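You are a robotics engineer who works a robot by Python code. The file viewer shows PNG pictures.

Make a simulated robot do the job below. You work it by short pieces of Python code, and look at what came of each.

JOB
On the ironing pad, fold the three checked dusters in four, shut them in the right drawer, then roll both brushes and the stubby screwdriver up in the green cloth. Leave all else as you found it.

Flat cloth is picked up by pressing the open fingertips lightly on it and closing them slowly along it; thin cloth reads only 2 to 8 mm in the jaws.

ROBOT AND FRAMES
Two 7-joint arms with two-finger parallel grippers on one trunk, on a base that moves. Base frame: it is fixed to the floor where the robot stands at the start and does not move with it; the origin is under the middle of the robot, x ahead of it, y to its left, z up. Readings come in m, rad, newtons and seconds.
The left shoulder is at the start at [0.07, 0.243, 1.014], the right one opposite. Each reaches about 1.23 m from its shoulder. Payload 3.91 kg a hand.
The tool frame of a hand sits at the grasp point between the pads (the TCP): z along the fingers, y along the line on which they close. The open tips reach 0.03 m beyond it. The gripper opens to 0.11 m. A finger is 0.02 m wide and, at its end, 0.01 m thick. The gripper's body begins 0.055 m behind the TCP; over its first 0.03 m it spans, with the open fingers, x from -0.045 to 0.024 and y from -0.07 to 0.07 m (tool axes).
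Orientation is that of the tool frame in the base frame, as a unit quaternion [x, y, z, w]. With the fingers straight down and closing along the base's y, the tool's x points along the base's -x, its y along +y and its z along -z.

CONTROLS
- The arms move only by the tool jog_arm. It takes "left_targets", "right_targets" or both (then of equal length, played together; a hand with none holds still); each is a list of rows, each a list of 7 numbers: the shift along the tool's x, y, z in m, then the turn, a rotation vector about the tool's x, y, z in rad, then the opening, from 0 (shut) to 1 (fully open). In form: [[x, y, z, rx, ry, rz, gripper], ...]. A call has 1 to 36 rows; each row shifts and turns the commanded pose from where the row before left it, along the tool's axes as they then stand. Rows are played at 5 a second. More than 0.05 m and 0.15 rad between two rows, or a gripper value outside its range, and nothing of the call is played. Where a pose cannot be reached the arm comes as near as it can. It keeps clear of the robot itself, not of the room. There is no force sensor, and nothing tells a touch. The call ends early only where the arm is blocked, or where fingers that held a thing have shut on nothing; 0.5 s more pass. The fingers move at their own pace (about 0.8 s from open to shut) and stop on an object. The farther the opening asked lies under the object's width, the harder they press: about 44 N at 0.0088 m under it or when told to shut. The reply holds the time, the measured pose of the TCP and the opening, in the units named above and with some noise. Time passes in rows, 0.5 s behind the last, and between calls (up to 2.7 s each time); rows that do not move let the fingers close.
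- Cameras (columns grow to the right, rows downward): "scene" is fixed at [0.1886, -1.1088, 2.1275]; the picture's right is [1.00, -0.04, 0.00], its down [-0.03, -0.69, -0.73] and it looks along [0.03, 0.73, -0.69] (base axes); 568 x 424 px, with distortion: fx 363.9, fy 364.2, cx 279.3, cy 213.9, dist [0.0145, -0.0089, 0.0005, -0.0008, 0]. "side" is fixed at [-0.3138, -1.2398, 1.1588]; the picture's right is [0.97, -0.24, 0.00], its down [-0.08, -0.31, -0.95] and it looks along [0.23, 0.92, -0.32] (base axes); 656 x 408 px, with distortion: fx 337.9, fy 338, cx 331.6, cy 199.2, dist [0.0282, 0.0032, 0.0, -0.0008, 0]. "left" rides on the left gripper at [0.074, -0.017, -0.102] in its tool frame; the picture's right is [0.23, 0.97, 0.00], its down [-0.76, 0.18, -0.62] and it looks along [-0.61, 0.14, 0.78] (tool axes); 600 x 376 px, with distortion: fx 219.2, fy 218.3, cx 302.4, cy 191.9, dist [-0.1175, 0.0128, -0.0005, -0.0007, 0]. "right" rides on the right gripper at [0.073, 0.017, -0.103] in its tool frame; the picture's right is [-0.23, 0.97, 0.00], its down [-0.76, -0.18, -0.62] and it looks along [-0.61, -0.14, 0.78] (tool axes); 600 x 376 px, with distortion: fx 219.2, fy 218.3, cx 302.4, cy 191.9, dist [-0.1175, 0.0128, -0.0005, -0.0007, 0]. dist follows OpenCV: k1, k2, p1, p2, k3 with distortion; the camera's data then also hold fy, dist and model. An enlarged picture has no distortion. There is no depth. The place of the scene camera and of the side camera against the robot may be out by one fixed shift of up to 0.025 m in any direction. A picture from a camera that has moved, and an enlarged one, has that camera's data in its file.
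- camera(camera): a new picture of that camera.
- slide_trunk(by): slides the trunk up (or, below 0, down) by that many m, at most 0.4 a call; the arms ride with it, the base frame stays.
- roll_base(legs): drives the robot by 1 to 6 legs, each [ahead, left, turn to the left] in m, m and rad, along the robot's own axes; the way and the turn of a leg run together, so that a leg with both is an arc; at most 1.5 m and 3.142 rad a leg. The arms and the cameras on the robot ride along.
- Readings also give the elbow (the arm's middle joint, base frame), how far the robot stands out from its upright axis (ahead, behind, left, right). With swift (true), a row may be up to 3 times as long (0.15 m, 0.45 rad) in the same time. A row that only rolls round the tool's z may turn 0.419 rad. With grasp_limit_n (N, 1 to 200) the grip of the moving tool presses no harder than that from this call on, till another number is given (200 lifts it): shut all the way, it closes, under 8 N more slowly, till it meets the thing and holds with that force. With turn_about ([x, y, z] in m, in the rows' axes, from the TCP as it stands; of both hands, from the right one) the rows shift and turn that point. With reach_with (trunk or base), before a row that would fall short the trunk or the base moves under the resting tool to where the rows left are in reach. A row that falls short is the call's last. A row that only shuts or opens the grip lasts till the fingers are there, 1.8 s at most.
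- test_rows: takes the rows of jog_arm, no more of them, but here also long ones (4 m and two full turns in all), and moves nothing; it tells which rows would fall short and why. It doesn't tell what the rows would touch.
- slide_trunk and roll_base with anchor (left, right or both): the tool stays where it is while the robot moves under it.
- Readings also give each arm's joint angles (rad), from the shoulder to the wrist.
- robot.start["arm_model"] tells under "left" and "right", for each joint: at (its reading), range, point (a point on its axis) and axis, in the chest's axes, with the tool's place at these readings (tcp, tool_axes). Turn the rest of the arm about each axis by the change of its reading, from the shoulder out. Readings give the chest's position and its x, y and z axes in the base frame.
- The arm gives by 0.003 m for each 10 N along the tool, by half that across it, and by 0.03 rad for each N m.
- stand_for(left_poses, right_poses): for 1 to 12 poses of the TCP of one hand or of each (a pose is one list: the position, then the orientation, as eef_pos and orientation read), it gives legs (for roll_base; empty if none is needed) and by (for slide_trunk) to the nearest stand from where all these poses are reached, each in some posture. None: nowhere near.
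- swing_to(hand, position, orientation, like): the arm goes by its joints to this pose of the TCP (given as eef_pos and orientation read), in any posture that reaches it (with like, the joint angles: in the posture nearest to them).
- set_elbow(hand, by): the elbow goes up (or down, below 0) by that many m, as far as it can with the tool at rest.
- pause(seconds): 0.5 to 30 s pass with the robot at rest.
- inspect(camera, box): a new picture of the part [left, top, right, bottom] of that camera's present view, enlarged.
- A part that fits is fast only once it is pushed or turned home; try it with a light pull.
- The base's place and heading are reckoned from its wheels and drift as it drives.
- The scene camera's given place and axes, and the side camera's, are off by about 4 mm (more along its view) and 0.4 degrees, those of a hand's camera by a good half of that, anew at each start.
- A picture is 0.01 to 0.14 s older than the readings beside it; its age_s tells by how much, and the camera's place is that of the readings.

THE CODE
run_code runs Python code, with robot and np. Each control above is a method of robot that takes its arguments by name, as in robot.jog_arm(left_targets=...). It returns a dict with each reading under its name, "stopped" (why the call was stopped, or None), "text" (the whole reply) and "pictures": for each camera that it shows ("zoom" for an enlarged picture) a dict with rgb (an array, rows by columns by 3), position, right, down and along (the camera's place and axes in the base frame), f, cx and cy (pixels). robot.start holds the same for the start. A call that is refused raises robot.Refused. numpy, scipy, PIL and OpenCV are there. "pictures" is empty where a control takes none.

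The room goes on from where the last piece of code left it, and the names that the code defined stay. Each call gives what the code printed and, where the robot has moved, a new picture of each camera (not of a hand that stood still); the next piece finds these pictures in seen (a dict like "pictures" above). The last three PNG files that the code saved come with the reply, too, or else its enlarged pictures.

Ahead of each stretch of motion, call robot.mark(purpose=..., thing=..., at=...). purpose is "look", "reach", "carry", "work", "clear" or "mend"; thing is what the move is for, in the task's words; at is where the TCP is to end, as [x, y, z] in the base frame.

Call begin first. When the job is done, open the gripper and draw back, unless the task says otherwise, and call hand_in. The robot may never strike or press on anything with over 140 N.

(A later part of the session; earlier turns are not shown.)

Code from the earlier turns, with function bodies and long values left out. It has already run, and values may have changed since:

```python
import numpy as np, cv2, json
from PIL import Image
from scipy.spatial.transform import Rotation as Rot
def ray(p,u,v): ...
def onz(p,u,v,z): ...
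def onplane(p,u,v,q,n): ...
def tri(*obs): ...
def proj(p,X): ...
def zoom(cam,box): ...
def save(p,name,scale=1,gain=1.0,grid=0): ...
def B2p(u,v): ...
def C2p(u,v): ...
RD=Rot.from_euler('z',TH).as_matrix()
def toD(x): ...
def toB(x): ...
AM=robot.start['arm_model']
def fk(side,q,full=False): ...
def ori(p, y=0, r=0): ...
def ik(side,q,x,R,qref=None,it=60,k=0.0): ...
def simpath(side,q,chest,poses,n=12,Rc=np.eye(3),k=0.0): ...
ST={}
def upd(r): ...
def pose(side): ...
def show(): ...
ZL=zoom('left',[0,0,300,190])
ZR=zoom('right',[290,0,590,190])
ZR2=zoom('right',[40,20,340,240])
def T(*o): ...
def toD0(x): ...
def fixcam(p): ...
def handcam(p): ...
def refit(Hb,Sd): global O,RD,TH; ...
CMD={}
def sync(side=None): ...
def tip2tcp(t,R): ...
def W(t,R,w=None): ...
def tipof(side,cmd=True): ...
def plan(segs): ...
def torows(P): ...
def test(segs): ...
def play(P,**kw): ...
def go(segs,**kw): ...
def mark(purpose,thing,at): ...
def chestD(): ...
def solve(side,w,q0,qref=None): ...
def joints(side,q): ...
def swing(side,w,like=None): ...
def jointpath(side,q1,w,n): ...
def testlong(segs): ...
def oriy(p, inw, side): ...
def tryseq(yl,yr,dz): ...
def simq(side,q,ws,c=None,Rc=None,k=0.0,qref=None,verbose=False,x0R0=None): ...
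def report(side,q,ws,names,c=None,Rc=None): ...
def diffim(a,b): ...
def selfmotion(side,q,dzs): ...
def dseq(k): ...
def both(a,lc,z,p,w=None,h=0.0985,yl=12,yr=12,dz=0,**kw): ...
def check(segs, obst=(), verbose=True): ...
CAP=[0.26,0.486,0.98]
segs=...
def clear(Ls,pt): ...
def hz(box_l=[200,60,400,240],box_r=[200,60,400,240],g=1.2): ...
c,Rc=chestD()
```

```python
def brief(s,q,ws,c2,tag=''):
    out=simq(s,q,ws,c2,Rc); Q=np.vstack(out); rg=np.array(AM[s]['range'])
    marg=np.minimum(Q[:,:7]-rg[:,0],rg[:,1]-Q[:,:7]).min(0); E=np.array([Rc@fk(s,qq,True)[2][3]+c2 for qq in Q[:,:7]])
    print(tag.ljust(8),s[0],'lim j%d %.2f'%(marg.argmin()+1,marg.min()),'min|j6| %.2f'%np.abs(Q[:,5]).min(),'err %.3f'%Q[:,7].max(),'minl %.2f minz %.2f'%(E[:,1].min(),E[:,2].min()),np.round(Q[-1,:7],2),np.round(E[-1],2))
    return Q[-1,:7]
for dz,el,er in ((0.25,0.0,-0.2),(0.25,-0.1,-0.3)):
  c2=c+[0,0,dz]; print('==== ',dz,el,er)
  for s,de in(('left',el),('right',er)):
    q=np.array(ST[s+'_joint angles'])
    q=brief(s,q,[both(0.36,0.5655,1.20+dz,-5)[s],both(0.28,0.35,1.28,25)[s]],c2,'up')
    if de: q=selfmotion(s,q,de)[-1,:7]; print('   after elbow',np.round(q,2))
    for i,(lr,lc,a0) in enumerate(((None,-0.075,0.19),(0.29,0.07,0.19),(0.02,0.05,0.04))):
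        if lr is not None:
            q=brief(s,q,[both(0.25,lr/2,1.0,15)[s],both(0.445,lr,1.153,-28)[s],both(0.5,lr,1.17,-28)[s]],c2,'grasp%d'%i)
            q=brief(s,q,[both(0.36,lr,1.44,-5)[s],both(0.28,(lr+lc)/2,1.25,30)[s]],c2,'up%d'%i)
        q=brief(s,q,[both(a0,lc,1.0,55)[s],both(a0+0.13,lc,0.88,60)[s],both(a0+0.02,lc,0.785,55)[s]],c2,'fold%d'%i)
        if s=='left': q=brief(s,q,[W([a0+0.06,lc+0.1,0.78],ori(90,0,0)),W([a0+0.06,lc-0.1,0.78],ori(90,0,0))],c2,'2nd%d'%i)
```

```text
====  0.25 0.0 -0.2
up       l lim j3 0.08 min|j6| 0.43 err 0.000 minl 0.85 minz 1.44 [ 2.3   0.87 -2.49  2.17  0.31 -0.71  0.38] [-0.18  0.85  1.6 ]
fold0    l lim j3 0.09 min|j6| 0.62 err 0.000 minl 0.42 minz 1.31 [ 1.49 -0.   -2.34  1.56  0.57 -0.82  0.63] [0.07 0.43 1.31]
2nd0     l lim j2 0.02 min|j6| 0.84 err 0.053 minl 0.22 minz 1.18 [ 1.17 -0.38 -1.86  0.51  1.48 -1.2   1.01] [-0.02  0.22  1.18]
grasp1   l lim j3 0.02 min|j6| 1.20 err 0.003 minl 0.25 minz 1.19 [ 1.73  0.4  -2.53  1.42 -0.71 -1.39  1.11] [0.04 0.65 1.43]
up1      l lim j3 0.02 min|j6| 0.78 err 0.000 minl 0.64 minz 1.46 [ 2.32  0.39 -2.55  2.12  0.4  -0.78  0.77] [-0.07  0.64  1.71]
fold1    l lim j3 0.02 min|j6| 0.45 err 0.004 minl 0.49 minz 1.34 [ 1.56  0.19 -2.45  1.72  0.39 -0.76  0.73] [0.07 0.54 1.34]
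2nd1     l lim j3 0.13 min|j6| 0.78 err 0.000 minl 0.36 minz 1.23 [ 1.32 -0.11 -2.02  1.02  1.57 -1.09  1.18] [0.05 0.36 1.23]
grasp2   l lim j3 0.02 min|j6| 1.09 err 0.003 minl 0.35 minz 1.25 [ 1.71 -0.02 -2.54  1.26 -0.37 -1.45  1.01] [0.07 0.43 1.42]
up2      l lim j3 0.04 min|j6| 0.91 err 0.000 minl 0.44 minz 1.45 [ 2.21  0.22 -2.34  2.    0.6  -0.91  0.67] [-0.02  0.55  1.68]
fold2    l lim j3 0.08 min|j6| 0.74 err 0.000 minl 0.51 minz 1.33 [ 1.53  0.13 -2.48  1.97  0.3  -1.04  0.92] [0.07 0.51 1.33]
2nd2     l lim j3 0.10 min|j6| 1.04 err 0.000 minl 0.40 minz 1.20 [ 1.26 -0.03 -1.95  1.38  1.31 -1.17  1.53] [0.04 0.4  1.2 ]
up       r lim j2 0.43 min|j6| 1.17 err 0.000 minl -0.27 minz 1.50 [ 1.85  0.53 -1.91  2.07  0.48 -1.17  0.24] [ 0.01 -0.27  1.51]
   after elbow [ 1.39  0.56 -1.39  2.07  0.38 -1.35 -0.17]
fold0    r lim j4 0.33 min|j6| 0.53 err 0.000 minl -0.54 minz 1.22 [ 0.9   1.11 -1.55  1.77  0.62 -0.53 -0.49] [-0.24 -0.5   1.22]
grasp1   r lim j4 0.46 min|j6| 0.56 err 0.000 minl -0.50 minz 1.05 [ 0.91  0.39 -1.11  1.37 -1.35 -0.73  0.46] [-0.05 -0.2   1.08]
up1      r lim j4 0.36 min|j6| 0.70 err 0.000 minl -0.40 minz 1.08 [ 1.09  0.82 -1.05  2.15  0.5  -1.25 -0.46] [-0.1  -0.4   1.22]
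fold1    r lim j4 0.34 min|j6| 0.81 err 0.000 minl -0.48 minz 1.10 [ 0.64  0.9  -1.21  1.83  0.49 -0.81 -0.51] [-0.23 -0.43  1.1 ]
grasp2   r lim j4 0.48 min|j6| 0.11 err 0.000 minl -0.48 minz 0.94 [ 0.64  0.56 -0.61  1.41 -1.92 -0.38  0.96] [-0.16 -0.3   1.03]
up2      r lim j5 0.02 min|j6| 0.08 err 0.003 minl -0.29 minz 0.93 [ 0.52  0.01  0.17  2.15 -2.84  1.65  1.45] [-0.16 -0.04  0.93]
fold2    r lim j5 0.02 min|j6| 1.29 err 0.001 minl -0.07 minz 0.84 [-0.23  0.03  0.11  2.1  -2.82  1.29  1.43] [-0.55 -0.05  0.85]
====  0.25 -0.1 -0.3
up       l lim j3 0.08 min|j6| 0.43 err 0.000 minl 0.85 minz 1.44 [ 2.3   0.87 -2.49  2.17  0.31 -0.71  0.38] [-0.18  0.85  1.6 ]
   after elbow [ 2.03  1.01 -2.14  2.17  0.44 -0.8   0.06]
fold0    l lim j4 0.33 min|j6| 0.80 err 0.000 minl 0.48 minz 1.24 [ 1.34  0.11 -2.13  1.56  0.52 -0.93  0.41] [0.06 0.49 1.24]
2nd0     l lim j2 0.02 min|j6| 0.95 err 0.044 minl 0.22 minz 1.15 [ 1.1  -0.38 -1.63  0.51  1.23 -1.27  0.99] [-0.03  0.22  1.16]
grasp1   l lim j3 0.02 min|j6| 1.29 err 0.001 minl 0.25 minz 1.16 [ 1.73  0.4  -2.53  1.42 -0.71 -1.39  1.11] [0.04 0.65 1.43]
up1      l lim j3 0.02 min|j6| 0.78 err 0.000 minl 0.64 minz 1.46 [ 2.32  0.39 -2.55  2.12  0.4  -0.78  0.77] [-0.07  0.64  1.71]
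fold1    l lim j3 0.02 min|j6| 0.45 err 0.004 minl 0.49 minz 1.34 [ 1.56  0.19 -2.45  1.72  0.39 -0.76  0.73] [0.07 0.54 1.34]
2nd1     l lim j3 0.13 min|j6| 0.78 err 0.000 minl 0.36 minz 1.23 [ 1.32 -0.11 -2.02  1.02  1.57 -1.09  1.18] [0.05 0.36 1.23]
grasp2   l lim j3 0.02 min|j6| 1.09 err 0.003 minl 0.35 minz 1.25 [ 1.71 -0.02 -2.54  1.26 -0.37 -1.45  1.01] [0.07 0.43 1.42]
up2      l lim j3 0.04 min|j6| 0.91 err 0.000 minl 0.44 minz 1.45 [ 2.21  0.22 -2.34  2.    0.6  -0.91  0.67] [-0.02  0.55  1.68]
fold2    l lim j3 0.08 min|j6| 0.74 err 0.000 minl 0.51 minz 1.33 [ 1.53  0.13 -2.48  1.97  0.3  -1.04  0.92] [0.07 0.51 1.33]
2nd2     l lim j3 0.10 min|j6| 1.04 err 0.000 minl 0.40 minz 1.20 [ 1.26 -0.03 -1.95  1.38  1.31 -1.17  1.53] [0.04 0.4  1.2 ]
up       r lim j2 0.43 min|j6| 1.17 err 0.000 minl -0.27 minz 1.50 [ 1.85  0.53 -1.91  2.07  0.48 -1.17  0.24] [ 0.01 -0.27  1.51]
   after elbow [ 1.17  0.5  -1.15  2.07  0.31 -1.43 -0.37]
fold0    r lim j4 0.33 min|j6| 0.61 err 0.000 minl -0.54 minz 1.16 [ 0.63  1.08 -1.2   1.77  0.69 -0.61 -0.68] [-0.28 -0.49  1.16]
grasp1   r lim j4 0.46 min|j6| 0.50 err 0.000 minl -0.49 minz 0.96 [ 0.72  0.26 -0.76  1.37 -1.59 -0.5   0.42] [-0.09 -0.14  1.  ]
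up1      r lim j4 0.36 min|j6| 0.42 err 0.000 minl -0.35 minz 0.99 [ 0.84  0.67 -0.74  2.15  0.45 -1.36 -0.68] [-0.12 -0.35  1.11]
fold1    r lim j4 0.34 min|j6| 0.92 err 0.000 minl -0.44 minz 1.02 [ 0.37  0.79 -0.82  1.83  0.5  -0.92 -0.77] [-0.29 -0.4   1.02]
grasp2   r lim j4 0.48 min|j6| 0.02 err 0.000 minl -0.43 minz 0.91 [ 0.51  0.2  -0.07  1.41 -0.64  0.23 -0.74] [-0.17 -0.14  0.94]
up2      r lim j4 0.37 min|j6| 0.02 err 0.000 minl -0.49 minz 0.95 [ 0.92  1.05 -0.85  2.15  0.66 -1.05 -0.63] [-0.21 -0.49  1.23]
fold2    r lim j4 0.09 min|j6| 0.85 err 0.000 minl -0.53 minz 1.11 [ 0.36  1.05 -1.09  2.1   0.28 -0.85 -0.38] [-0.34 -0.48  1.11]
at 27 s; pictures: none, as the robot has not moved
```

```python
def ik(side,q,x,R,qref=None,it=60,k=0.0):
    q=np.array(q,float); rg=np.array(AM[side]['range']); lo=rg[:,0]+0.03; hi=rg[:,1]-0.03
    for _ in range(it):
        xc,Rc_,P,AX=fk(side,q,True)
        e=np.r_[x-xc,Rot.from_matrix(R@Rc_.T).as_rotvec()]
        if np.linalg.norm(e)<1e-5 and (qref is None): break
        J=np.vstack([np.cross(AX,xc-P).T,AX.T]); free=np.ones(7,bool)
        for rep in range(3):
            Jf=J*free; Jp=Jf.T@np.linalg.inv(Jf@Jf.T+1e-5*np.eye(6)); dq=Jp@e
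            if qref is not None and _<it-8: dq+=k*((np.eye(7)-Jp@Jf)@((np.array(qref)-q)*free))
            bad=((q<=lo+1e-6)&(dq<0))|((q>=hi-1e-6)&(dq>0))
            if not bad.any(): break
            free&=~bad
        dq*=min(1,0.3/(np.abs(dq).max()+1e-9)); q=np.clip(q+dq,lo,hi)
    return q,np.linalg.norm(e[:3]),np.linalg.norm(e[3:])
def brief(s,q,ws,c2,Rc,tag=''):
    out=simq(s,q,ws,c2,Rc); Q=np.vstack(out); rg=np.array(AM[s]['range'])
    marg=np.minimum(Q[:,:7]-rg[:,0],rg[:,1]-Q[:,:7]).min(0); E=np.array([Rc@fk(s,qq,True)[2][3]+c2 for qq in Q[:,:7]])
    print(tag.ljust(8),s[0],'lim j%d %.2f'%(marg.argmin()+1,marg.min()),'min|j6| %.2f'%np.abs(Q[:,5]).min(),'err %.3f'%Q[:,7].max(),'minl %.2f minz %.2f'%(E[:,1].min(),E[:,2].min()),np.round(Q[-1,:7],2),np.round(E[-1],2))
    return Q[-1,:7]
c,Rc=chestD()
for dz in (0.0,0.12):
  c1=c+[0,0,dz]; c2=np.array([-0.53,0.30,c[2]+dz]); R2=Rot.from_euler('z',-15,degrees=True).as_matrix(); print('==== ',dz)
  for s in('left','right'):
    q=np.array(ST[s+'_joint angles'])
    q=brief(s,q,[both(0.33,0.5655,1.41,-5)[s]],c1,Rc,'up')
    for i,(lr,lc,a0) in enumerate(((None,-0.075,0.19),(0.29,0.07,0.19),(0.02,0.05,0.04))):
        k=dict(yl=12,yr=12) if lr is None else dict(yl=5,yr=0)
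        if lr is not None:
            q=brief(s,q,[both(0.25,lr/2,1.0,15,**k)[s],both(0.445,lr,1.153,-28,**k)[s],both(0.5,lr,1.17,-28,**k)[s]],c2,R2,'grasp%d'%i)
            q=brief(s,q,[both(0.33,lr,1.41,-5,**k)[s]],c2,R2,'up%d'%i)
        q=brief(s,q,[both(0.25,0.15,1.2,45,**k)[s],both(a0,lc,1.0,55,**k)[s],both(a0+0.13,lc,0.88,60,**k)[s],both(a0+0.02,lc,0.785,55,**k)[s]],c2,R2,'fold%d'%i)
        if s=='left': q=brief(s,q,[W([a0+0.06,lc+0.1,0.78],ori(90,0,0)),W([a0+0.06,lc-0.1,0.78],ori(90,0,0))],c2,R2,'2nd%d'%i)
    if s=='right':
        q=brief(s,q,[W([-0.03,-0.233,0.85],ori(45,0,0)),W([0.03,-0.233,0.67],ori(30,0,0))],c2,R2,'knob')
        q=brief(s,q,[W([-0.2,-0.233,0.67],ori(30,0,0))],c2,R2,'open')
```

```text
====  0.0
up       l lim j3 0.03 min|j6| 0.31 err 0.000 minl 0.90 minz 1.20 [ 2.74  1.09 -2.53  1.85  0.24 -0.31  0.18] [-0.34  0.93  1.36]
fold0    l lim j3 0.03 min|j6| 0.37 err 0.000 minl 0.41 minz 1.33 [ 1.98  0.08 -2.43  1.84  0.95 -0.79  0.75] [0.08 0.41 1.33]
2nd0     l lim j3 0.14 min|j6| 0.80 err 0.000 minl 0.26 minz 1.16 [ 1.66 -0.17 -2.11  0.92  2.   -1.2   1.25] [0.07 0.26 1.16]
grasp1   l lim j3 0.03 min|j6| 1.12 err 0.000 minl 0.27 minz 1.18 [ 2.12  0.7  -2.52  1.74 -0.41 -1.36  0.81] [0.04 0.74 1.33]
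up1      l lim j3 0.05 min|j6| 1.05 err 0.000 minl 0.75 minz 1.35 [ 2.74  0.8  -2.49  2.08  0.43 -1.05  0.32] [-0.14  0.83  1.49]
fold1    l lim j3 0.08 min|j6| 0.77 err 0.000 minl 0.53 minz 1.33 [ 2.    0.31 -2.46  2.02  0.9  -0.92  0.68] [0.1  0.53 1.33]
2nd1     l lim j3 0.11 min|j6| 0.93 err 0.000 minl 0.41 minz 1.21 [ 1.73  0.11 -2.11  1.32  1.89 -1.12  1.35] [0.12 0.41 1.21]
grasp2   l lim j3 0.03 min|j6| 1.14 err 0.000 minl 0.37 minz 1.22 [ 2.06  0.19 -2.54  1.5  -0.03 -1.47  0.84] [0.08 0.47 1.36]
up2      l lim j3 0.05 min|j6| 1.21 err 0.000 minl 0.48 minz 1.39 [ 2.54  0.32 -2.3   1.83  0.63 -1.21  0.44] [-0.07  0.58  1.55]
fold2    l lim j4 0.18 min|j6| 0.94 err 0.000 minl 0.48 minz 1.32 [ 1.97  0.22 -2.37  2.25  0.86 -1.15  0.93] [0.1  0.48 1.32]
2nd2     l lim j3 0.21 min|j6| 1.11 err 0.000 minl 0.41 minz 1.19 [ 1.7   0.12 -1.99  1.61  1.7  -1.16  1.69] [0.12 0.41 1.19]
up       r lim j2 0.43 min|j6| 1.19 err 0.000 minl -0.06 minz 1.25 [ 2.13  0.14 -1.74  1.6   0.43 -1.2   0.11] [-0.   -0.06  1.42]
fold0    r lim j3 0.54 min|j6| 0.58 err 0.000 minl -0.46 minz 1.15 [ 1.65  0.96 -2.02  1.82  1.27 -0.58 -0.87] [-0.32 -0.45  1.15]
grasp1   r lim j4 0.40 min|j6| 0.58 err 0.000 minl -0.45 minz 1.08 [ 1.48  0.22 -1.57  1.36 -0.7  -0.99  0.41] [-0.04 -0.17  1.09]
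up1      r lim j2 0.65 min|j6| 1.00 err 0.000 minl -0.25 minz 1.10 [ 1.86  0.4  -1.43  1.79  0.31 -1.17 -0.16] [-0.11 -0.25  1.29]
fold1    r lim j4 0.46 min|j6| 1.06 err 0.000 minl -0.41 minz 1.06 [ 1.4   0.79 -1.7   1.95  0.82 -1.06 -0.45] [-0.24 -0.4   1.06]
grasp2   r lim j4 0.44 min|j6| 0.57 err 0.000 minl -0.44 minz 0.97 [ 1.23  0.5  -1.14  1.37 -0.98 -0.57  0.45] [-0.14 -0.29  0.99]
up2      r lim j4 0.72 min|j6| 0.58 err 0.000 minl -0.40 minz 1.00 [ 1.82  0.79 -1.42  1.8   0.41 -0.81 -0.3 ] [-0.25 -0.4   1.24]
fold2    r lim j4 0.14 min|j6| 0.85 err 0.000 minl -0.46 minz 1.09 [ 1.47  0.99 -1.86  2.27  0.69 -1.09 -0.29] [-0.33 -0.45  1.09]
knob     r lim j4 0.15 min|j6| 0.59 err 0.000 minl -0.49 minz 1.02 [ 0.95  1.29 -1.65  2.09 -0.27 -0.59  1.65] [-0.52 -0.48  1.02]
open     r lim j4 0.17 min|j6| 0.60 err 0.000 minl -0.48 minz 1.03 [ 0.71  1.61 -1.74  2.34 -0.84 -0.66  2.04] [-0.67 -0.47  1.12]
====  0.12
up       l lim j3 0.17 min|j6| 0.39 err 0.000 minl 0.91 minz 1.32 [ 2.49  1.22 -2.39  1.94 -0.04 -0.39  0.29] [-0.32  0.95  1.4 ]
fold0    l lim j3 0.03 min|j6| 0.45 err 0.000 minl 0.41 minz 1.32 [ 1.74  0.11 -2.4   1.74  0.77 -0.86  0.77] [0.12 0.41 1.32]
2nd0     l lim j3 0.18 min|j6| 0.88 err 0.000 minl 0.25 minz 1.17 [ 1.43 -0.19 -1.98  0.79  1.76 -1.21  1.23] [0.06 0.25 1.17]
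grasp1   l lim j3 0.03 min|j6| 1.21 err 0.000 minl 0.27 minz 1.19 [ 1.94  0.67 -2.52  1.69 -0.5  -1.48  0.87] [0.08 0.72 1.38]
up1      l lim j3 0.05 min|j6| 1.19 err 0.000 minl 0.73 minz 1.40 [ 2.55  0.86 -2.48  2.18  0.22 -1.19  0.41] [-0.09  0.84  1.55]
fold1    l lim j3 0.10 min|j6| 0.80 err 0.000 minl 0.53 minz 1.32 [ 1.75  0.34 -2.41  1.92  0.71 -0.99  0.7 ] [0.13 0.53 1.32]
2nd1     l lim j3 0.17 min|j6| 1.00 err 0.000 minl 0.41 minz 1.20 [ 1.49  0.12 -1.98  1.23  1.65 -1.15  1.36] [0.12 0.41 1.2 ]
grasp2   l lim j3 0.03 min|j6| 1.17 err 0.000 minl 0.37 minz 1.21 [ 1.89  0.18 -2.54  1.44 -0.12 -1.55  0.88] [0.11 0.46 1.4 ]
up2      l lim j3 0.05 min|j6| 1.36 err 0.000 minl 0.47 minz 1.42 [ 2.37  0.34 -2.29  1.92  0.46 -1.36  0.54] [-0.01  0.57  1.61]
fold2    l lim j4 0.19 min|j6| 1.01 err 0.000 minl 0.48 minz 1.30 [ 1.7   0.24 -2.37  2.13  0.66 -1.24  0.92] [0.13 0.48 1.3 ]
2nd2     l lim j3 0.21 min|j6| 1.19 err 0.000 minl 0.42 minz 1.17 [ 1.43  0.14 -1.89  1.53  1.45 -1.23  1.69] [0.12 0.42 1.17]
up       r lim j2 0.43 min|j6| 1.20 err 0.000 minl -0.06 minz 1.37 [ 2.01  0.14 -1.8   1.69  0.27 -1.28  0.22] [ 0.03 -0.06  1.48]
fold0    r lim j3 0.39 min|j6| 0.39 err 0.000 minl -0.45 minz 1.24 [ 1.57  0.87 -2.16  1.72  1.08 -0.39 -0.71] [-0.28 -0.43  1.24]
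grasp1   r lim j4 0.46 min|j6| 0.45 err 0.000 minl -0.43 minz 1.10 [ 1.3   0.2  -1.54  1.3  -0.91 -0.99  0.48] [-0.05 -0.16  1.12]
up1      r lim j4 0.63 min|j6| 0.99 err 0.000 minl -0.26 minz 1.13 [ 1.62  0.41 -1.38  1.88  0.1  -1.22 -0.17] [-0.09 -0.26  1.29]
fold1    r lim j4 0.47 min|j6| 1.01 err 0.000 minl -0.41 minz 1.09 [ 1.16  0.75 -1.62  1.85  0.64 -1.01 -0.47] [-0.25 -0.38  1.09]
grasp2   r lim j4 0.50 min|j6| 0.54 err 0.000 minl -0.43 minz 1.00 [ 1.03  0.44 -1.03  1.31 -1.3  -0.54  0.62] [-0.16 -0.26  1.02]
up2      r lim j4 0.63 min|j6| 0.52 err 0.000 minl -0.41 minz 1.02 [ 1.53  0.8  -1.26  1.89  0.21 -0.83 -0.3 ] [-0.24 -0.41  1.25]
fold2    r lim j4 0.15 min|j6| 0.88 err 0.000 minl -0.46 minz 1.11 [ 1.13  0.96 -1.7   2.16  0.49 -1.05 -0.32] [-0.35 -0.44  1.11]
knob     r lim j4 0.25 min|j6| 0.51 err 0.000 minl -0.49 minz 1.03 [ 0.47  1.15 -1.24  1.9  -0.45 -0.51  1.65] [-0.54 -0.45  1.03]
open     r lim j4 0.38 min|j6| 0.52 err 0.000 minl -0.47 minz 1.04 [ 0.08  1.42 -1.21  2.13 -1.01 -0.67  2.12] [-0.65 -0.47  1.14]
at 27 s; pictures: none, as the robot has not moved
```

```python
segs=[both(0.455,0.5655,1.205,-26,v=0.02),both(0.41,0.5655,1.32,-20,v=0.03),both(0.345,0.5655,1.425,-15,v=0.03),both(0.29,0.55,1.38,-15,v=0.025)]
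if check(segs,[CAP]):
    mark('carry','red checked duster',segs[-1]['left'][0]); go(segs); show()
```

```text
l rows 16 lim j3 0.19 min|j6| 0.36 err 0.000 elb minz 1.19 minl 0.90 end [ 2.62  1.25 -2.37  2.   -0.1  -0.45  0.31] [-0.35  0.96  1.28] clear [0.184]
r rows 16 lim j2 0.42 min|j6| 1.20 err 0.000 elb minz 1.24 minl -0.08 end [ 2.13  0.17 -1.78  1.76  0.21 -1.34  0.21] [-0.   -0.08  1.41] clear [0.081]
l tcp [0.2603 0.6565 1.3734] z [ 0.94 -0.21  0.26] x [0.2  0.98 0.05] w 0.0019 elb [-0.34  0.96  1.26] q [ 2.45  1.29 -2.18  2.   -0.04 -0.44  0.2 ]
r tcp [0.2612 0.4446 1.3736] z [0.94 0.21 0.25] x [ 0.2  -0.98  0.06] w 0.0019 elb [-0.   -0.09  1.41] q [ 2.12  0.17 -1.78  1.76  0.2  -1.34  0.22]
t 31.6 chest [-0.5289  0.2106  1.1327] head 0.7091817634480623
at 32 s; pictures: scene, right, left, side
```

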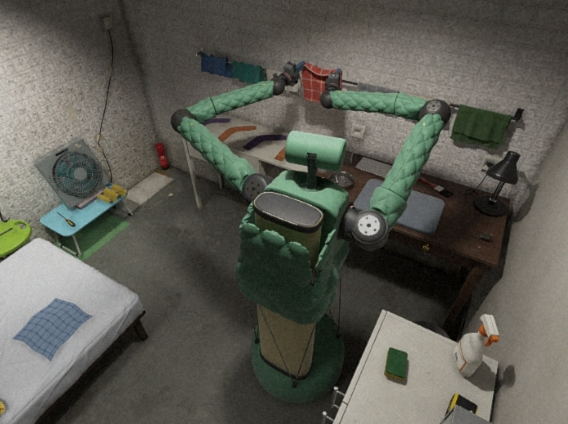

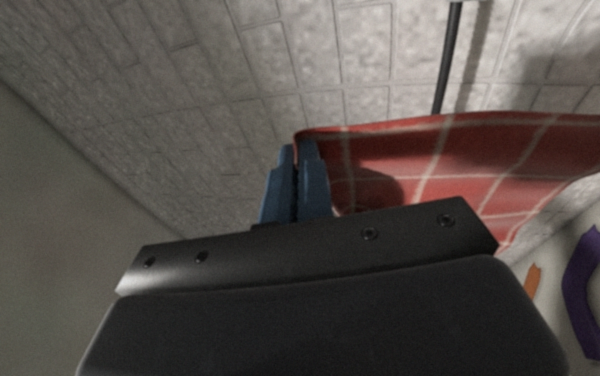

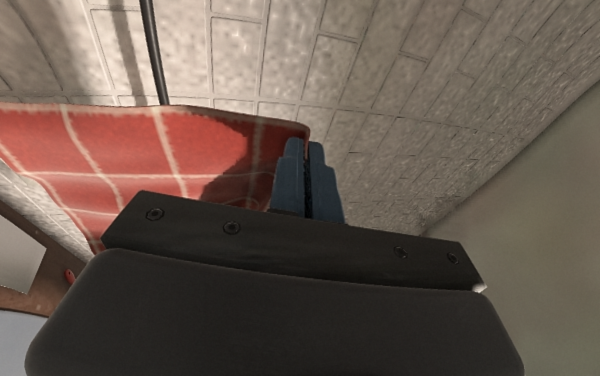

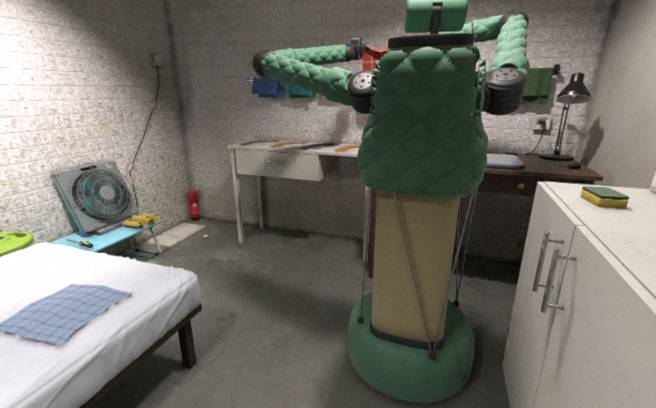

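```python
def roll(legs,**kw):
    rel={s:None for s in CMD}
    r=upd(robot.roll_base(legs=[[float(v) for v in l] for l in legs],**kw)); sync(); return r
mark('carry','red checked duster',[0.35,0.48,1.37])
roll([[0.005,0.09,np.radians(-15.5)]]); show()
segs=[both(0.26,0.15,1.22,35,v=0.035),both(0.19,-0.075,1.06,55,v=0.03)]
if check(segs,[CAP,[0.21,-0.355,1.09],[0.2,-0.42,1.2]]):
    mark('carry','red checked duster',segs[-1]['left'][0]); go(segs); show()
```

```text
l tcp [0.3693 0.5161 1.3729] z [ 0.85 -0.45  0.25] x [0.46 0.89 0.05] w 0.0019 elb [-0.13  0.97  1.26] q [ 2.45  1.29 -2.18  2.   -0.04 -0.44  0.2 ]
r tcp [0.3139 0.3117 1.3728] z [ 0.97 -0.05  0.25] x [-0.07 -1.    0.06] w 0.0019 elb [-0.08 -0.13  1.41] q [ 2.12  0.17 -1.78  1.76  0.2  -1.34  0.22]
t 33.6 chest [-0.5101  0.2963  1.1327] head -15.10445338216266
l rows 20 lim j3 0.22 min|j6| 0.48 err 0.000 elb minz 1.26 minl 0.52 end [ 2.28  0.28 -2.13  1.97  1.4  -0.99  0.36] [0.04 0.52 1.46] clear [0.269, 0.348, 0.401]
r rows 20 lim j4 0.49 min|j6| 0.82 err 0.000 elb minz 1.27 minl -0.46 end [ 2.08  1.07 -1.98  1.97  1.63 -0.89 -0.98] [-0.38 -0.46  1.27] clear [0.333, 0.096, 0.128]
l tcp [0.1734 0.0287 1.0825] z [ 0.56 -0.21 -0.8 ] x [ 0.12  0.98 -0.17] w 0.0019 elb [0.08 0.55 1.41] q [ 2.15  0.36 -1.99  1.98  1.31 -1.14  0.34]
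r tcp [ 0.1741 -0.1812  1.0826] z [ 0.56  0.21 -0.8 ] x [ 0.12 -0.98 -0.17] w 0.0019 elb [-0.38 -0.47  1.26] q [ 2.08  1.05 -1.98  1.97  1.61 -0.88 -0.97]
t 39.0 chest [-0.5118  0.2876  1.1327] head -15.10445338216266
at 39 s; pictures: scene, right, left, side
```

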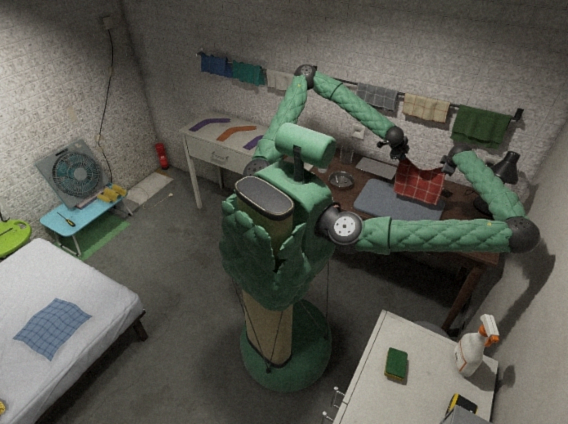

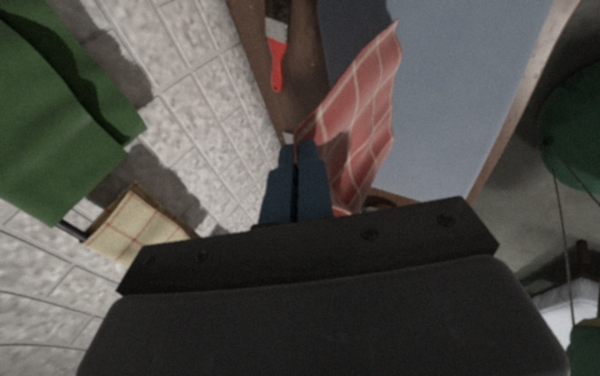

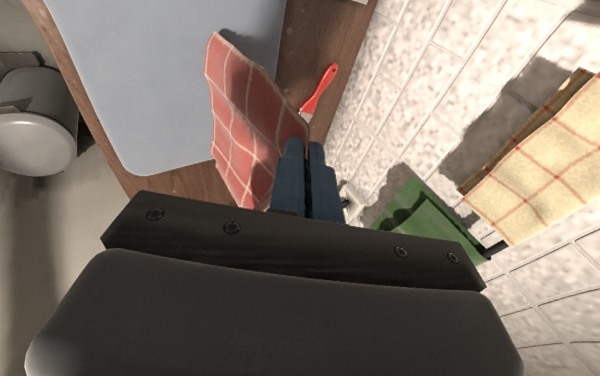

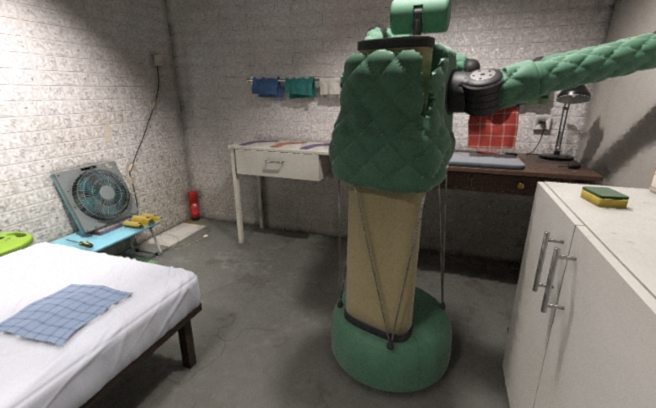

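```python
zl,zr,zr2=handcam(ZL),handcam(ZR),handcam(ZR2)
LM={'s1':tri((zl,482.5,254.5),(zr,373.5,255))[0],'s2':tri((zl,178,213.5),(zr,86,335))[0],'s3':tri((zl,76,203),(zr2,490.5,278.5))[0],'s4':tri((zl,525.5,332),(zr,394,317.5))[0],
    'hole':tri((zl,161,295),(zr2,528,321))[0],'cardFR':tri((zl,239.5,245.5),(zr,136,340))[0],'s5':onz(zr2,198.5,156,0.756),'s6':onz(zr2,281,148,0.756),'s7':onz(zr2,239.5,237.5,0.756),'s8':onz(zl,216.5,235.5,0.756),'s9':onz(zl,315,348,0.756)}
print(LM)
def seg3(a,b,n=30): return np.linspace(a,b,n)
LINES=[seg3([0,-0.552,0.756],[0,0.552,0.756],80),seg3([0.55,-0.552,0.756],[0.55,0.552,0.756],80),seg3([0.022,-0.21,0.768],[0.022,0.16,0.768]),seg3([0.331,-0.21,0.768],[0.331,0.16,0.768]),seg3([0.06,-0.252,0.768],[0.29,-0.252,0.768]),seg3([0.06,0.198,0.768],[0.29,0.198,0.768])]
def overlay(p,extra={},scale=2,gain=1.2,lines=True):
    im=np.clip(255*(p['rgb']/255.)**(1/gain),0,255).astype(np.uint8); im=np.ascontiguousarray(cv2.resize(im,None,fx=scale,fy=scale,interpolation=cv2.INTER_CUBIC))
    def pp(X):
        X=np.atleast_2d(X); ok=(X-p['position'])@p['along']>0.02
        return [(int(round((u+.5)*scale)),int(round((v+.5)*scale))) for u,v in proj(p,X)[ok] if abs(u)<5000 and abs(v)<5000]
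    if lines:
      for Ln in LINES:
        for q in pp(Ln): cv2.circle(im,q,1,(255,255,0),-1)
    for k,X in {**(LM if lines else {}),**extra}.items():
        for q in pp(X): cv2.circle(im,q,4,(0,255,0),1); cv2.putText(im,k,(q[0]+6,q[1]),0,0.4,(0,255,0),1)
    h,w=im.shape[:2]
    for x in range(0,int(w/scale),50): X=int((x+.5)*scale); cv2.line(im,(X,0),(X,8),(0,255,255),1); cv2.putText(im,str(x),(X+2,18),0,0.35,(0,255,255),1)
    for y in range(0,int(h/scale),50): Y=int((y+.5)*scale); cv2.line(im,(0,Y),(8,Y),(0,255,255),1); cv2.putText(im,str(y),(10,Y+4),0,0.35,(0,255,255),1)
    return im
def put(im,name): Image.fromarray(im).save(name)
I1=zoom('left',[60,0,400,215]); I2=zoom('right',[220,0,580,225])
put(overlay(handcam(I1)),'i1.png'); put(overlay(handcam(I2)),'i2.png')
I3=zoom('side',[440,95,560,180]); put(overlay(fixcam(I3),{'tl':tipof('left'),'tr':tipof('right')}),'i3.png')
```

```text
{'s1': array([0.3121, 0.3924, 0.7563]), 's2': array([0.3509, 0.0073, 0.7565]), 's3': array([ 0.3673, -0.1126,  0.7564]), 's4': array([0.4222, 0.4627, 0.7567]), 'hole': array([ 0.4749, -0.0611,  0.7716]), 'cardFR': array([0.3696, 0.0804, 0.7695]), 's5': array([ 0.0785, -0.4624,  0.756 ]), 's6': array([ 0.0953, -0.3424,  0.756 ]), 's7': array([ 0.197 , -0.5039,  0.756 ]), 's8': array([0.3677, 0.0436, 0.756 ]), 's9': array([0.5347, 0.118 , 0.756 ])}
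at 40 s; pictures: i1.png, i2.png, i3.png
```

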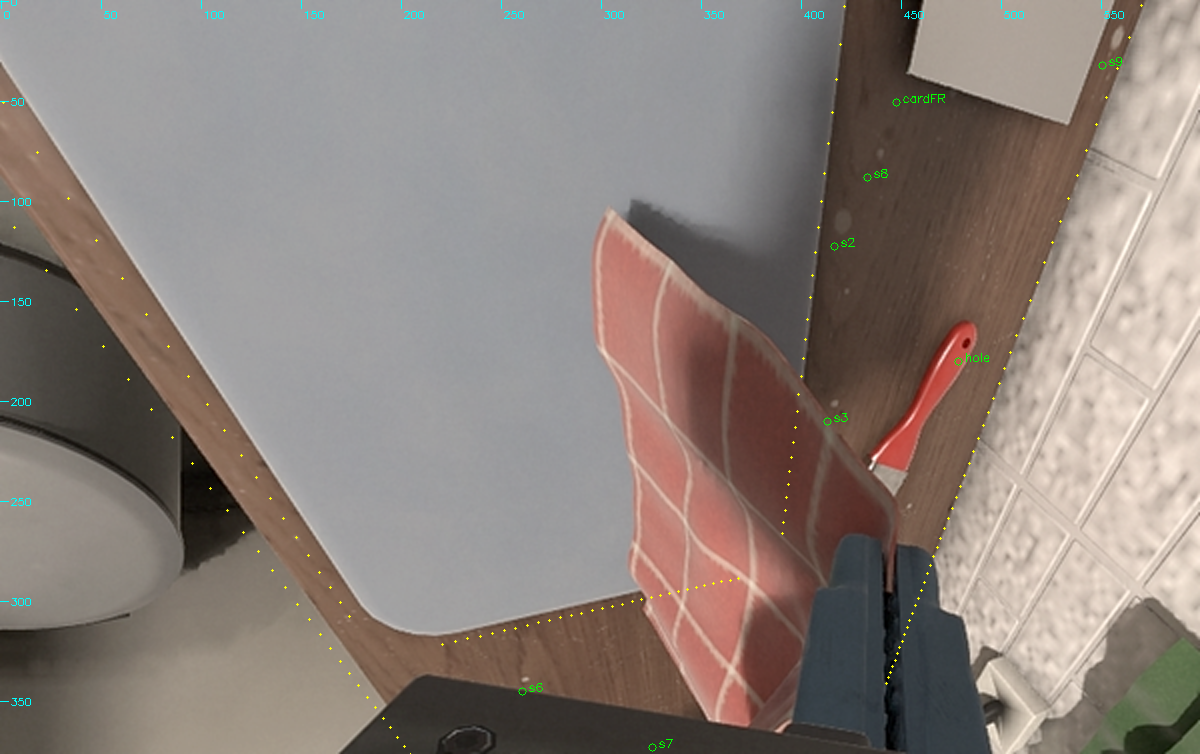

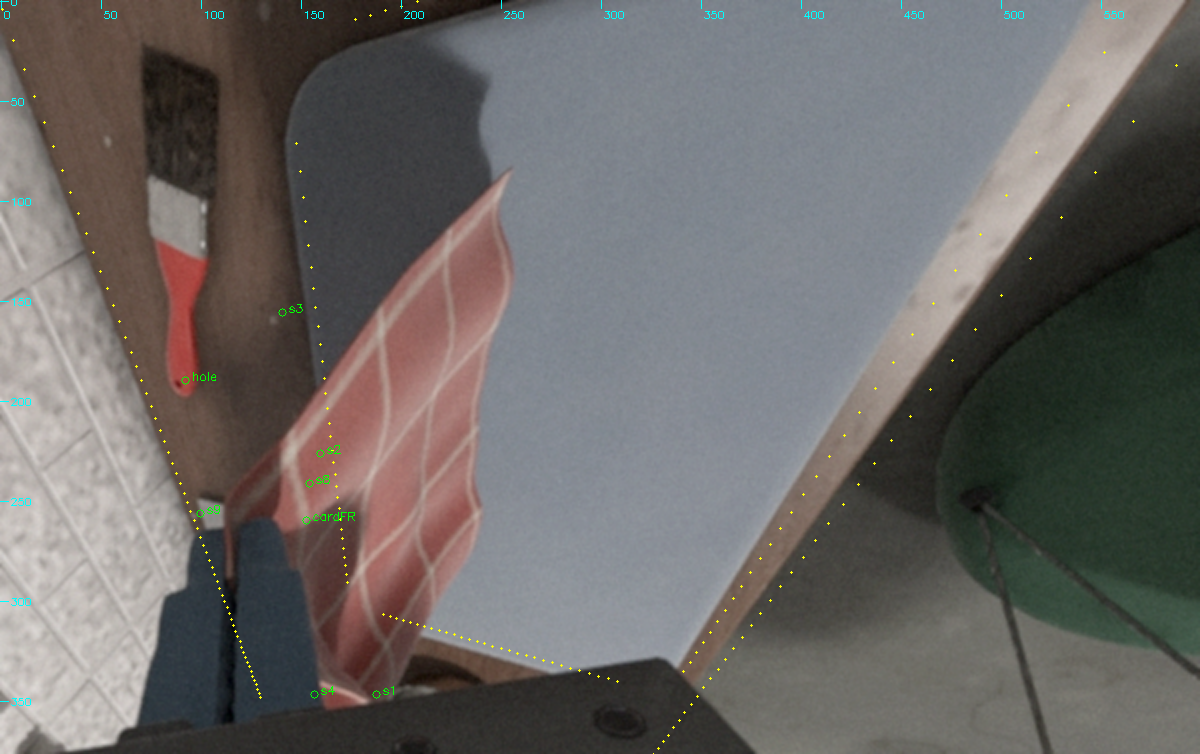

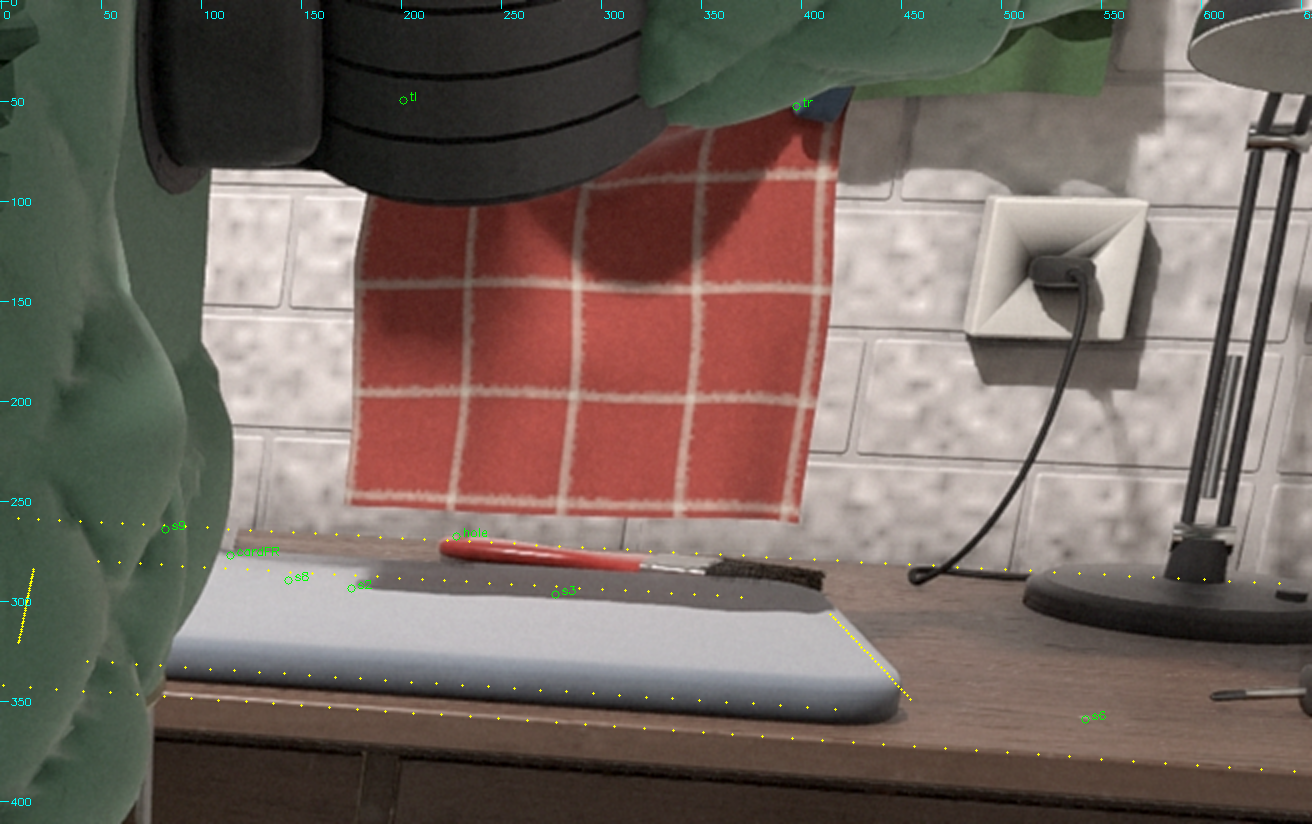

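```python
def reframe(obs):
    # obs: list of (raw picture,u,v,landmark)
    B={s:[toB(CMD[s][0]),RD@CMD[s][1]] for s in CMD}
    refit([onz(p,u,v,LM[k][2]) for p,u,v,k in obs],[LM[k] for p,u,v,k in obs])
    for s in CMD: CMD[s][0]=toD(B[s][0]); CMD[s][1]=RD.T@B[s][1]
reframe([(I1,421,109,'s2'),(I1,416.5,201,'s3'),(I1,262,339,'s6'),(I1,558,18,'s9'),(I1,483,171,'hole'),(I1,453,36.5,'cardFR'),(I2,136.5,160,'s3'),(I2,89,192,'hole')])
i1,i2,i3=handcam(I1),handcam(I2),fixcam(I3)
print('s3',tri((i1,416.5,201),(i2,136.5,160)),'hole',tri((i1,483,171),(i2,89,192)))
print('BL',tri((i1,303,104),(i3,173,252)),'BR',tri((i2,255,85),(i3,399,261)),tri((i2,255,85),(i1,321,299)))
print('tips',tipof('left'),tipof('right')); show()
```

```text
TH 55.85799174212483 O [0.779  0.2335 0.    ] res [[-0.0016  0.0025]
 [-0.0016  0.0026]
 [ 0.0007  0.0027]
 [-0.0014  0.0018]
 [-0.0019  0.0023]
 [-0.0016 -0.0002]
 [ 0.0036 -0.0055]
 [ 0.0039 -0.0063]]
s3 (array([ 0.3736, -0.1152,  0.7486]), [0.0022, 0.0022]) hole (array([ 0.4841, -0.0633,  0.7633]), [0.0021, 0.0021])
BL (array([0.1861, 0.0257, 0.8345]), [0.0008, 0.0008]) BR (array([ 0.1856, -0.2109,  0.836 ]), [0.0026, 0.0026]) (array([ 0.187 , -0.2103,  0.8222]), [0.0014, 0.0014])
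tips [0.1843 0.0112 1.06  ] [ 0.1849 -0.1858  1.06  ]
l tcp [0.1677 0.0163 1.0825] z [ 0.57 -0.2  -0.8 ] x [ 0.11  0.98 -0.17] w 0.0019 elb [0.07 0.53 1.41] q [ 2.15  0.36 -1.99  1.98  1.31 -1.14  0.34]
r tcp [ 0.169  -0.1935  1.0826] z [ 0.56  0.21 -0.8 ] x [ 0.13 -0.98 -0.17] w 0.0019 elb [-0.38 -0.48  1.26] q [ 2.08  1.05 -1.98  1.97  1.61 -0.88 -0.97]
t 39.0 chest [-0.5182  0.2734  1.1327] head -14.948805169784052
at 40 s; pictures: none, as the robot has not moved
```

```python
LAMP=[[0.21,-0.355,1.09],[0.2,-0.42,1.2],[0.14,-0.42,1.1],[0.28,-0.42,1.07]]
lc=-0.085
segs=[both(0.165,lc,1.012,55,v=0.018),both(0.20,lc,0.99,56,v=0.014),both(0.315,lc,0.877,60,v=0.016)]
if check(segs,LAMP):
    mark('carry','red checked duster',segs[-1]['left'][0]); go(segs); show()
    J1=zoom('left',[80,0,400,220]); J2=zoom('right',[210,0,530,220]); J3=zoom('scene',[370,160,470,235])
    put(overlay(handcam(J1)),'i1.png'); put(overlay(handcam(J2)),'i2.png'); put(overlay(fixcam(J3)),'i3.png')
```

```text
l rows 17 lim j3 0.45 min|j6| 0.93 err 0.000 elb minz 1.28 minl 0.51 end [ 1.89  0.34 -2.12  1.71  1.22 -0.93  0.2 ] [0.12 0.51 1.28] clear [0.322, 0.392, 0.387, 0.39]
r rows 17 lim j4 0.48 min|j6| 0.72 err 0.000 elb minz 1.21 minl -0.49 end [ 1.81  0.8  -2.03  1.63  1.63 -0.72 -1.07] [-0.24 -0.43  1.21] clear [0.039, 0.125, 0.104, 0.11]
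left off [ 0.0008  0.001  -0.0023] [ 0.0005 -0.0012 -0.0002]
l tcp [0.3011 0.0208 0.9001] z [ 0.49 -0.21 -0.85] x [ 0.1   0.98 -0.18] w 0.0019 elb [0.12 0.51 1.28] q [ 1.9   0.34 -2.12  1.72  1.2  -0.93  0.2 ]
r tcp [ 0.302  -0.1902  0.901 ] z [ 0.49  0.21 -0.84] x [ 0.11 -0.98 -0.18] w 0.0019 elb [-0.24 -0.43  1.21] q [ 1.82  0.8  -2.04  1.64  1.62 -0.7  -1.06]
t 44.2 chest [-0.5162  0.2735  1.1311] head -14.948805169784052
at 44 s; pictures: scene, right, left, side, i1.png, i2.png, i3.png
```

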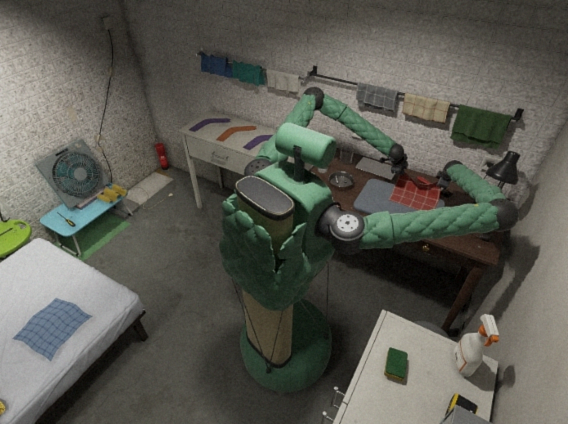

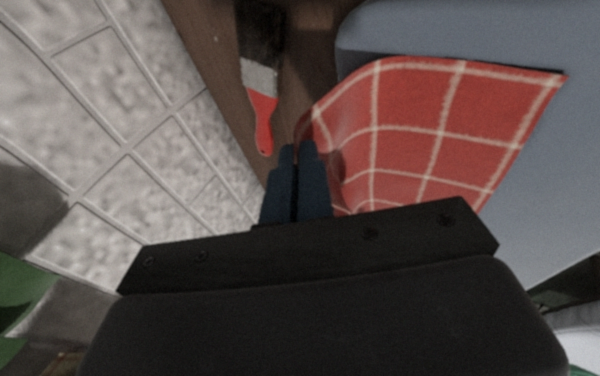

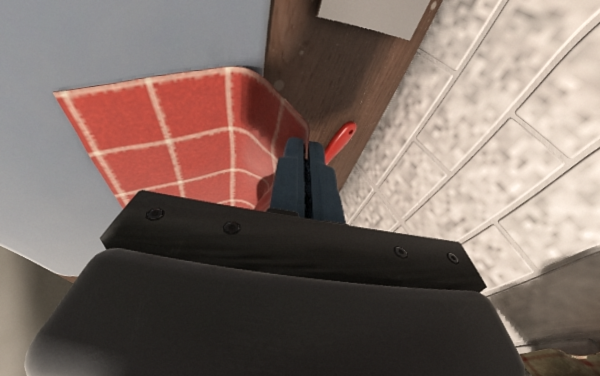

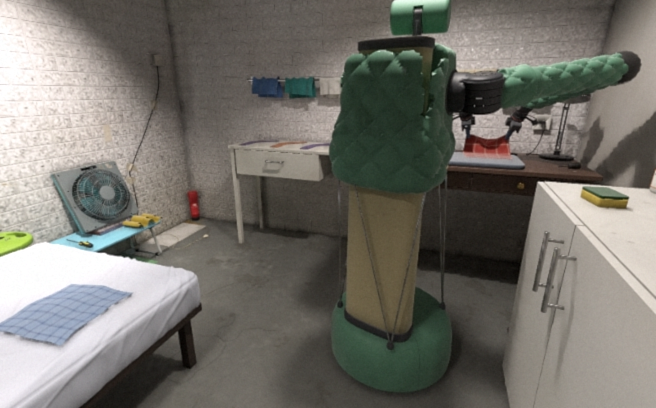

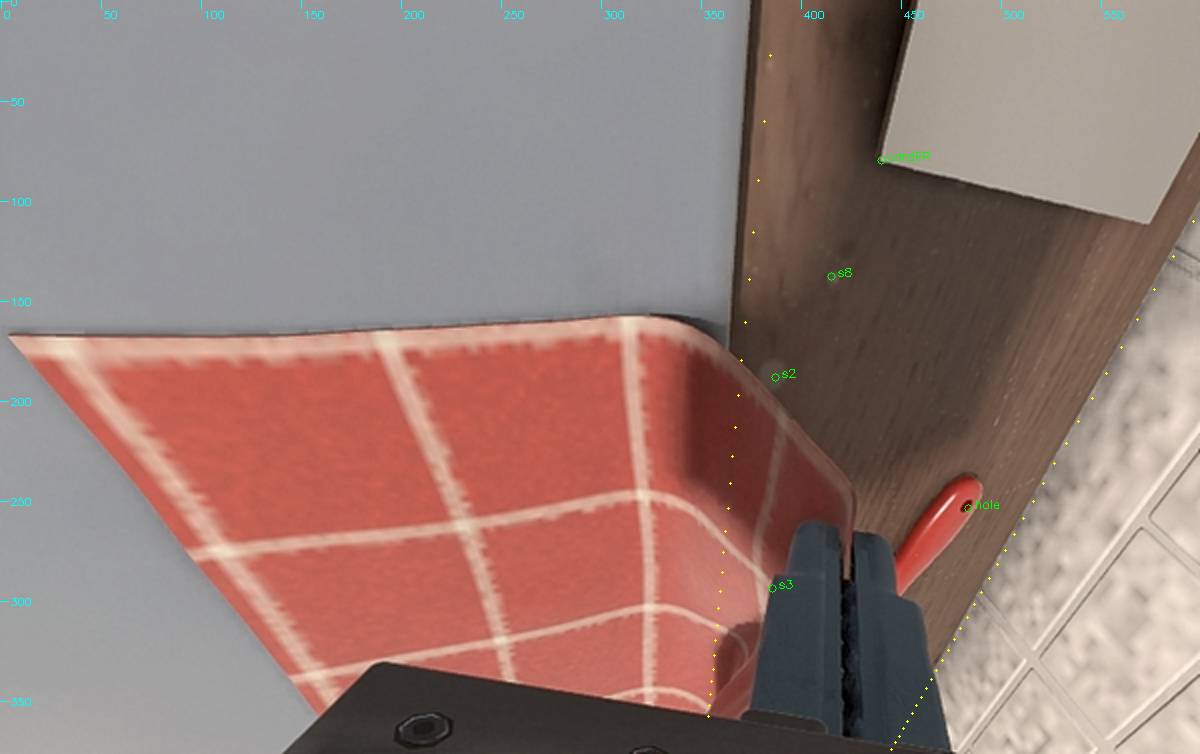

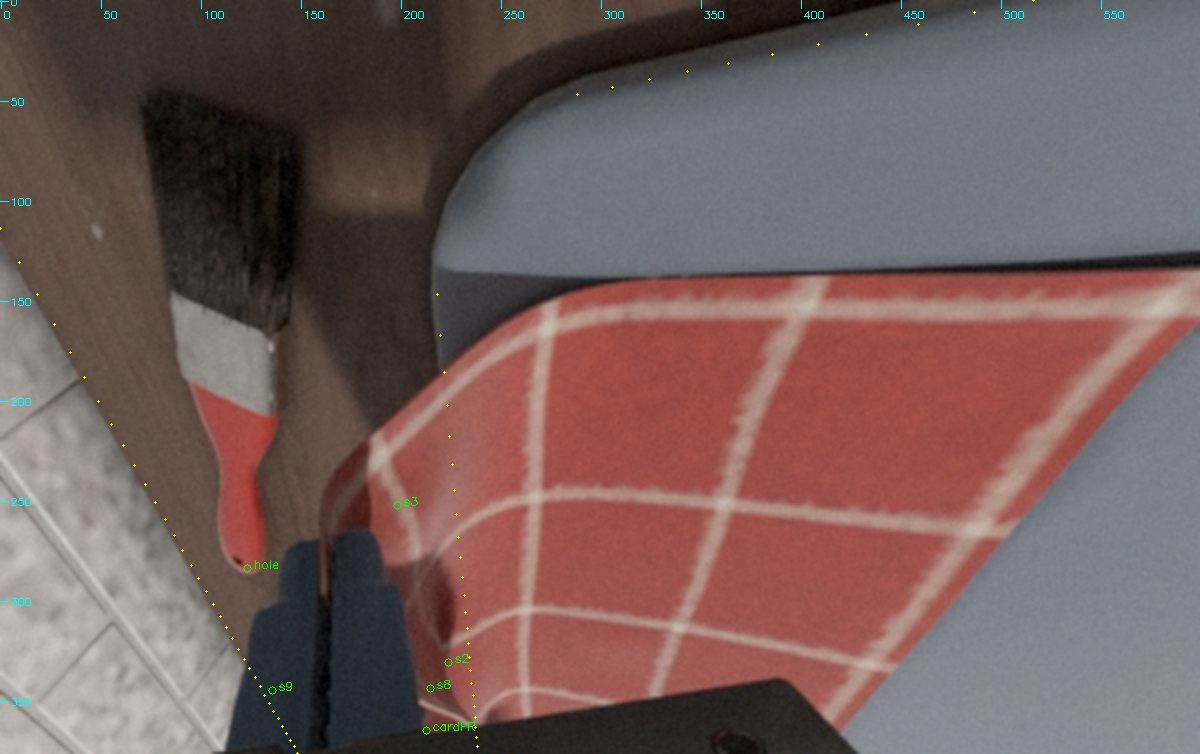

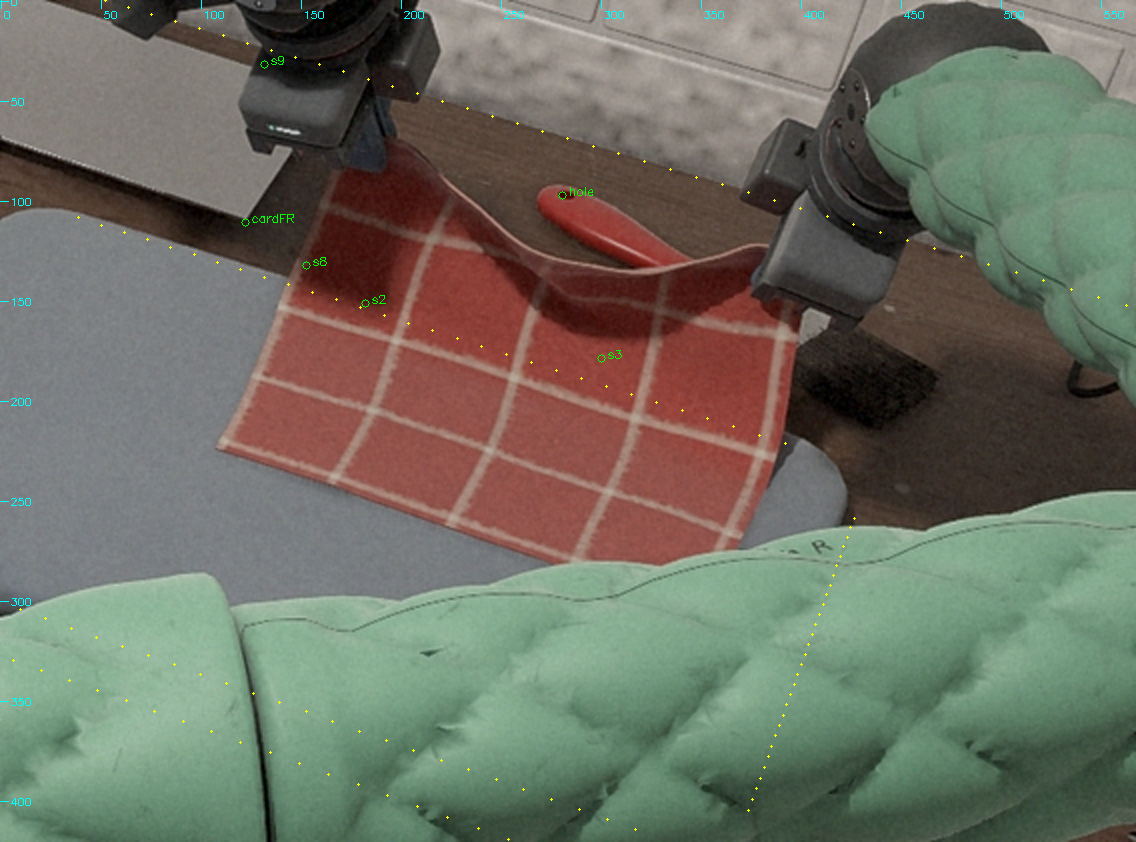

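```python
j1,j2,j3=handcam(J1),handcam(J2),fixcam(J3)
for a,b in (((157,336),(434,330)),((250,319),(339,314)),((324,303),(262,304))): print(tri((j1,*a),(j2,*b)))
sr=handcam(seen['right'])
for z in (0.775,0.78): print(z,'corners',onz(j1,4,166,z),onz(sr,567.5,75,z),'scene',onz(j3,108,224,z+0.004))
# held hem: where does it end in the jaws
for s,j,uv in(('left',j1,(422,289)),('right',j2,(162,296))):
    x,R=pose(s); p=onplane(j,*uv,x,R[:,1]); o,d=ray(j,*uv); 
    for xo in (0.012,0.018,0.022):
        p=onplane(j,*uv,x+xo*R[:,0],R[:,0]); print(s,R.T@(p-x))
```

```text
(array([ 0.1724, -0.0868,  0.7797]), [0.0003, 0.0003])
(array([ 0.2329, -0.0865,  0.7805]), [0.0006, 0.0006])
(array([ 0.2938, -0.0831,  0.7816]), [0.0018, 0.0018])
0.775 corners [0.1632 0.0282 0.775 ] [ 0.1598 -0.2088  0.775 ] scene [0.1708 0.0351 0.779 ]
0.78 corners [0.1653 0.0305 0.78  ] [ 0.162  -0.2107  0.78  ] scene [0.1647 0.0342 0.784 ]
left [ 0.012  -0.0005  0.0108]
left [ 0.018 -0.002  0.   ]
left [ 0.022  -0.0031 -0.0072]
right [ 0.012  -0.0018  0.0042]
right [ 0.018   0.0001 -0.0062]
right [ 0.022   0.0013 -0.0131]
at 44 s; pictures: none, as the robot has not moved
```

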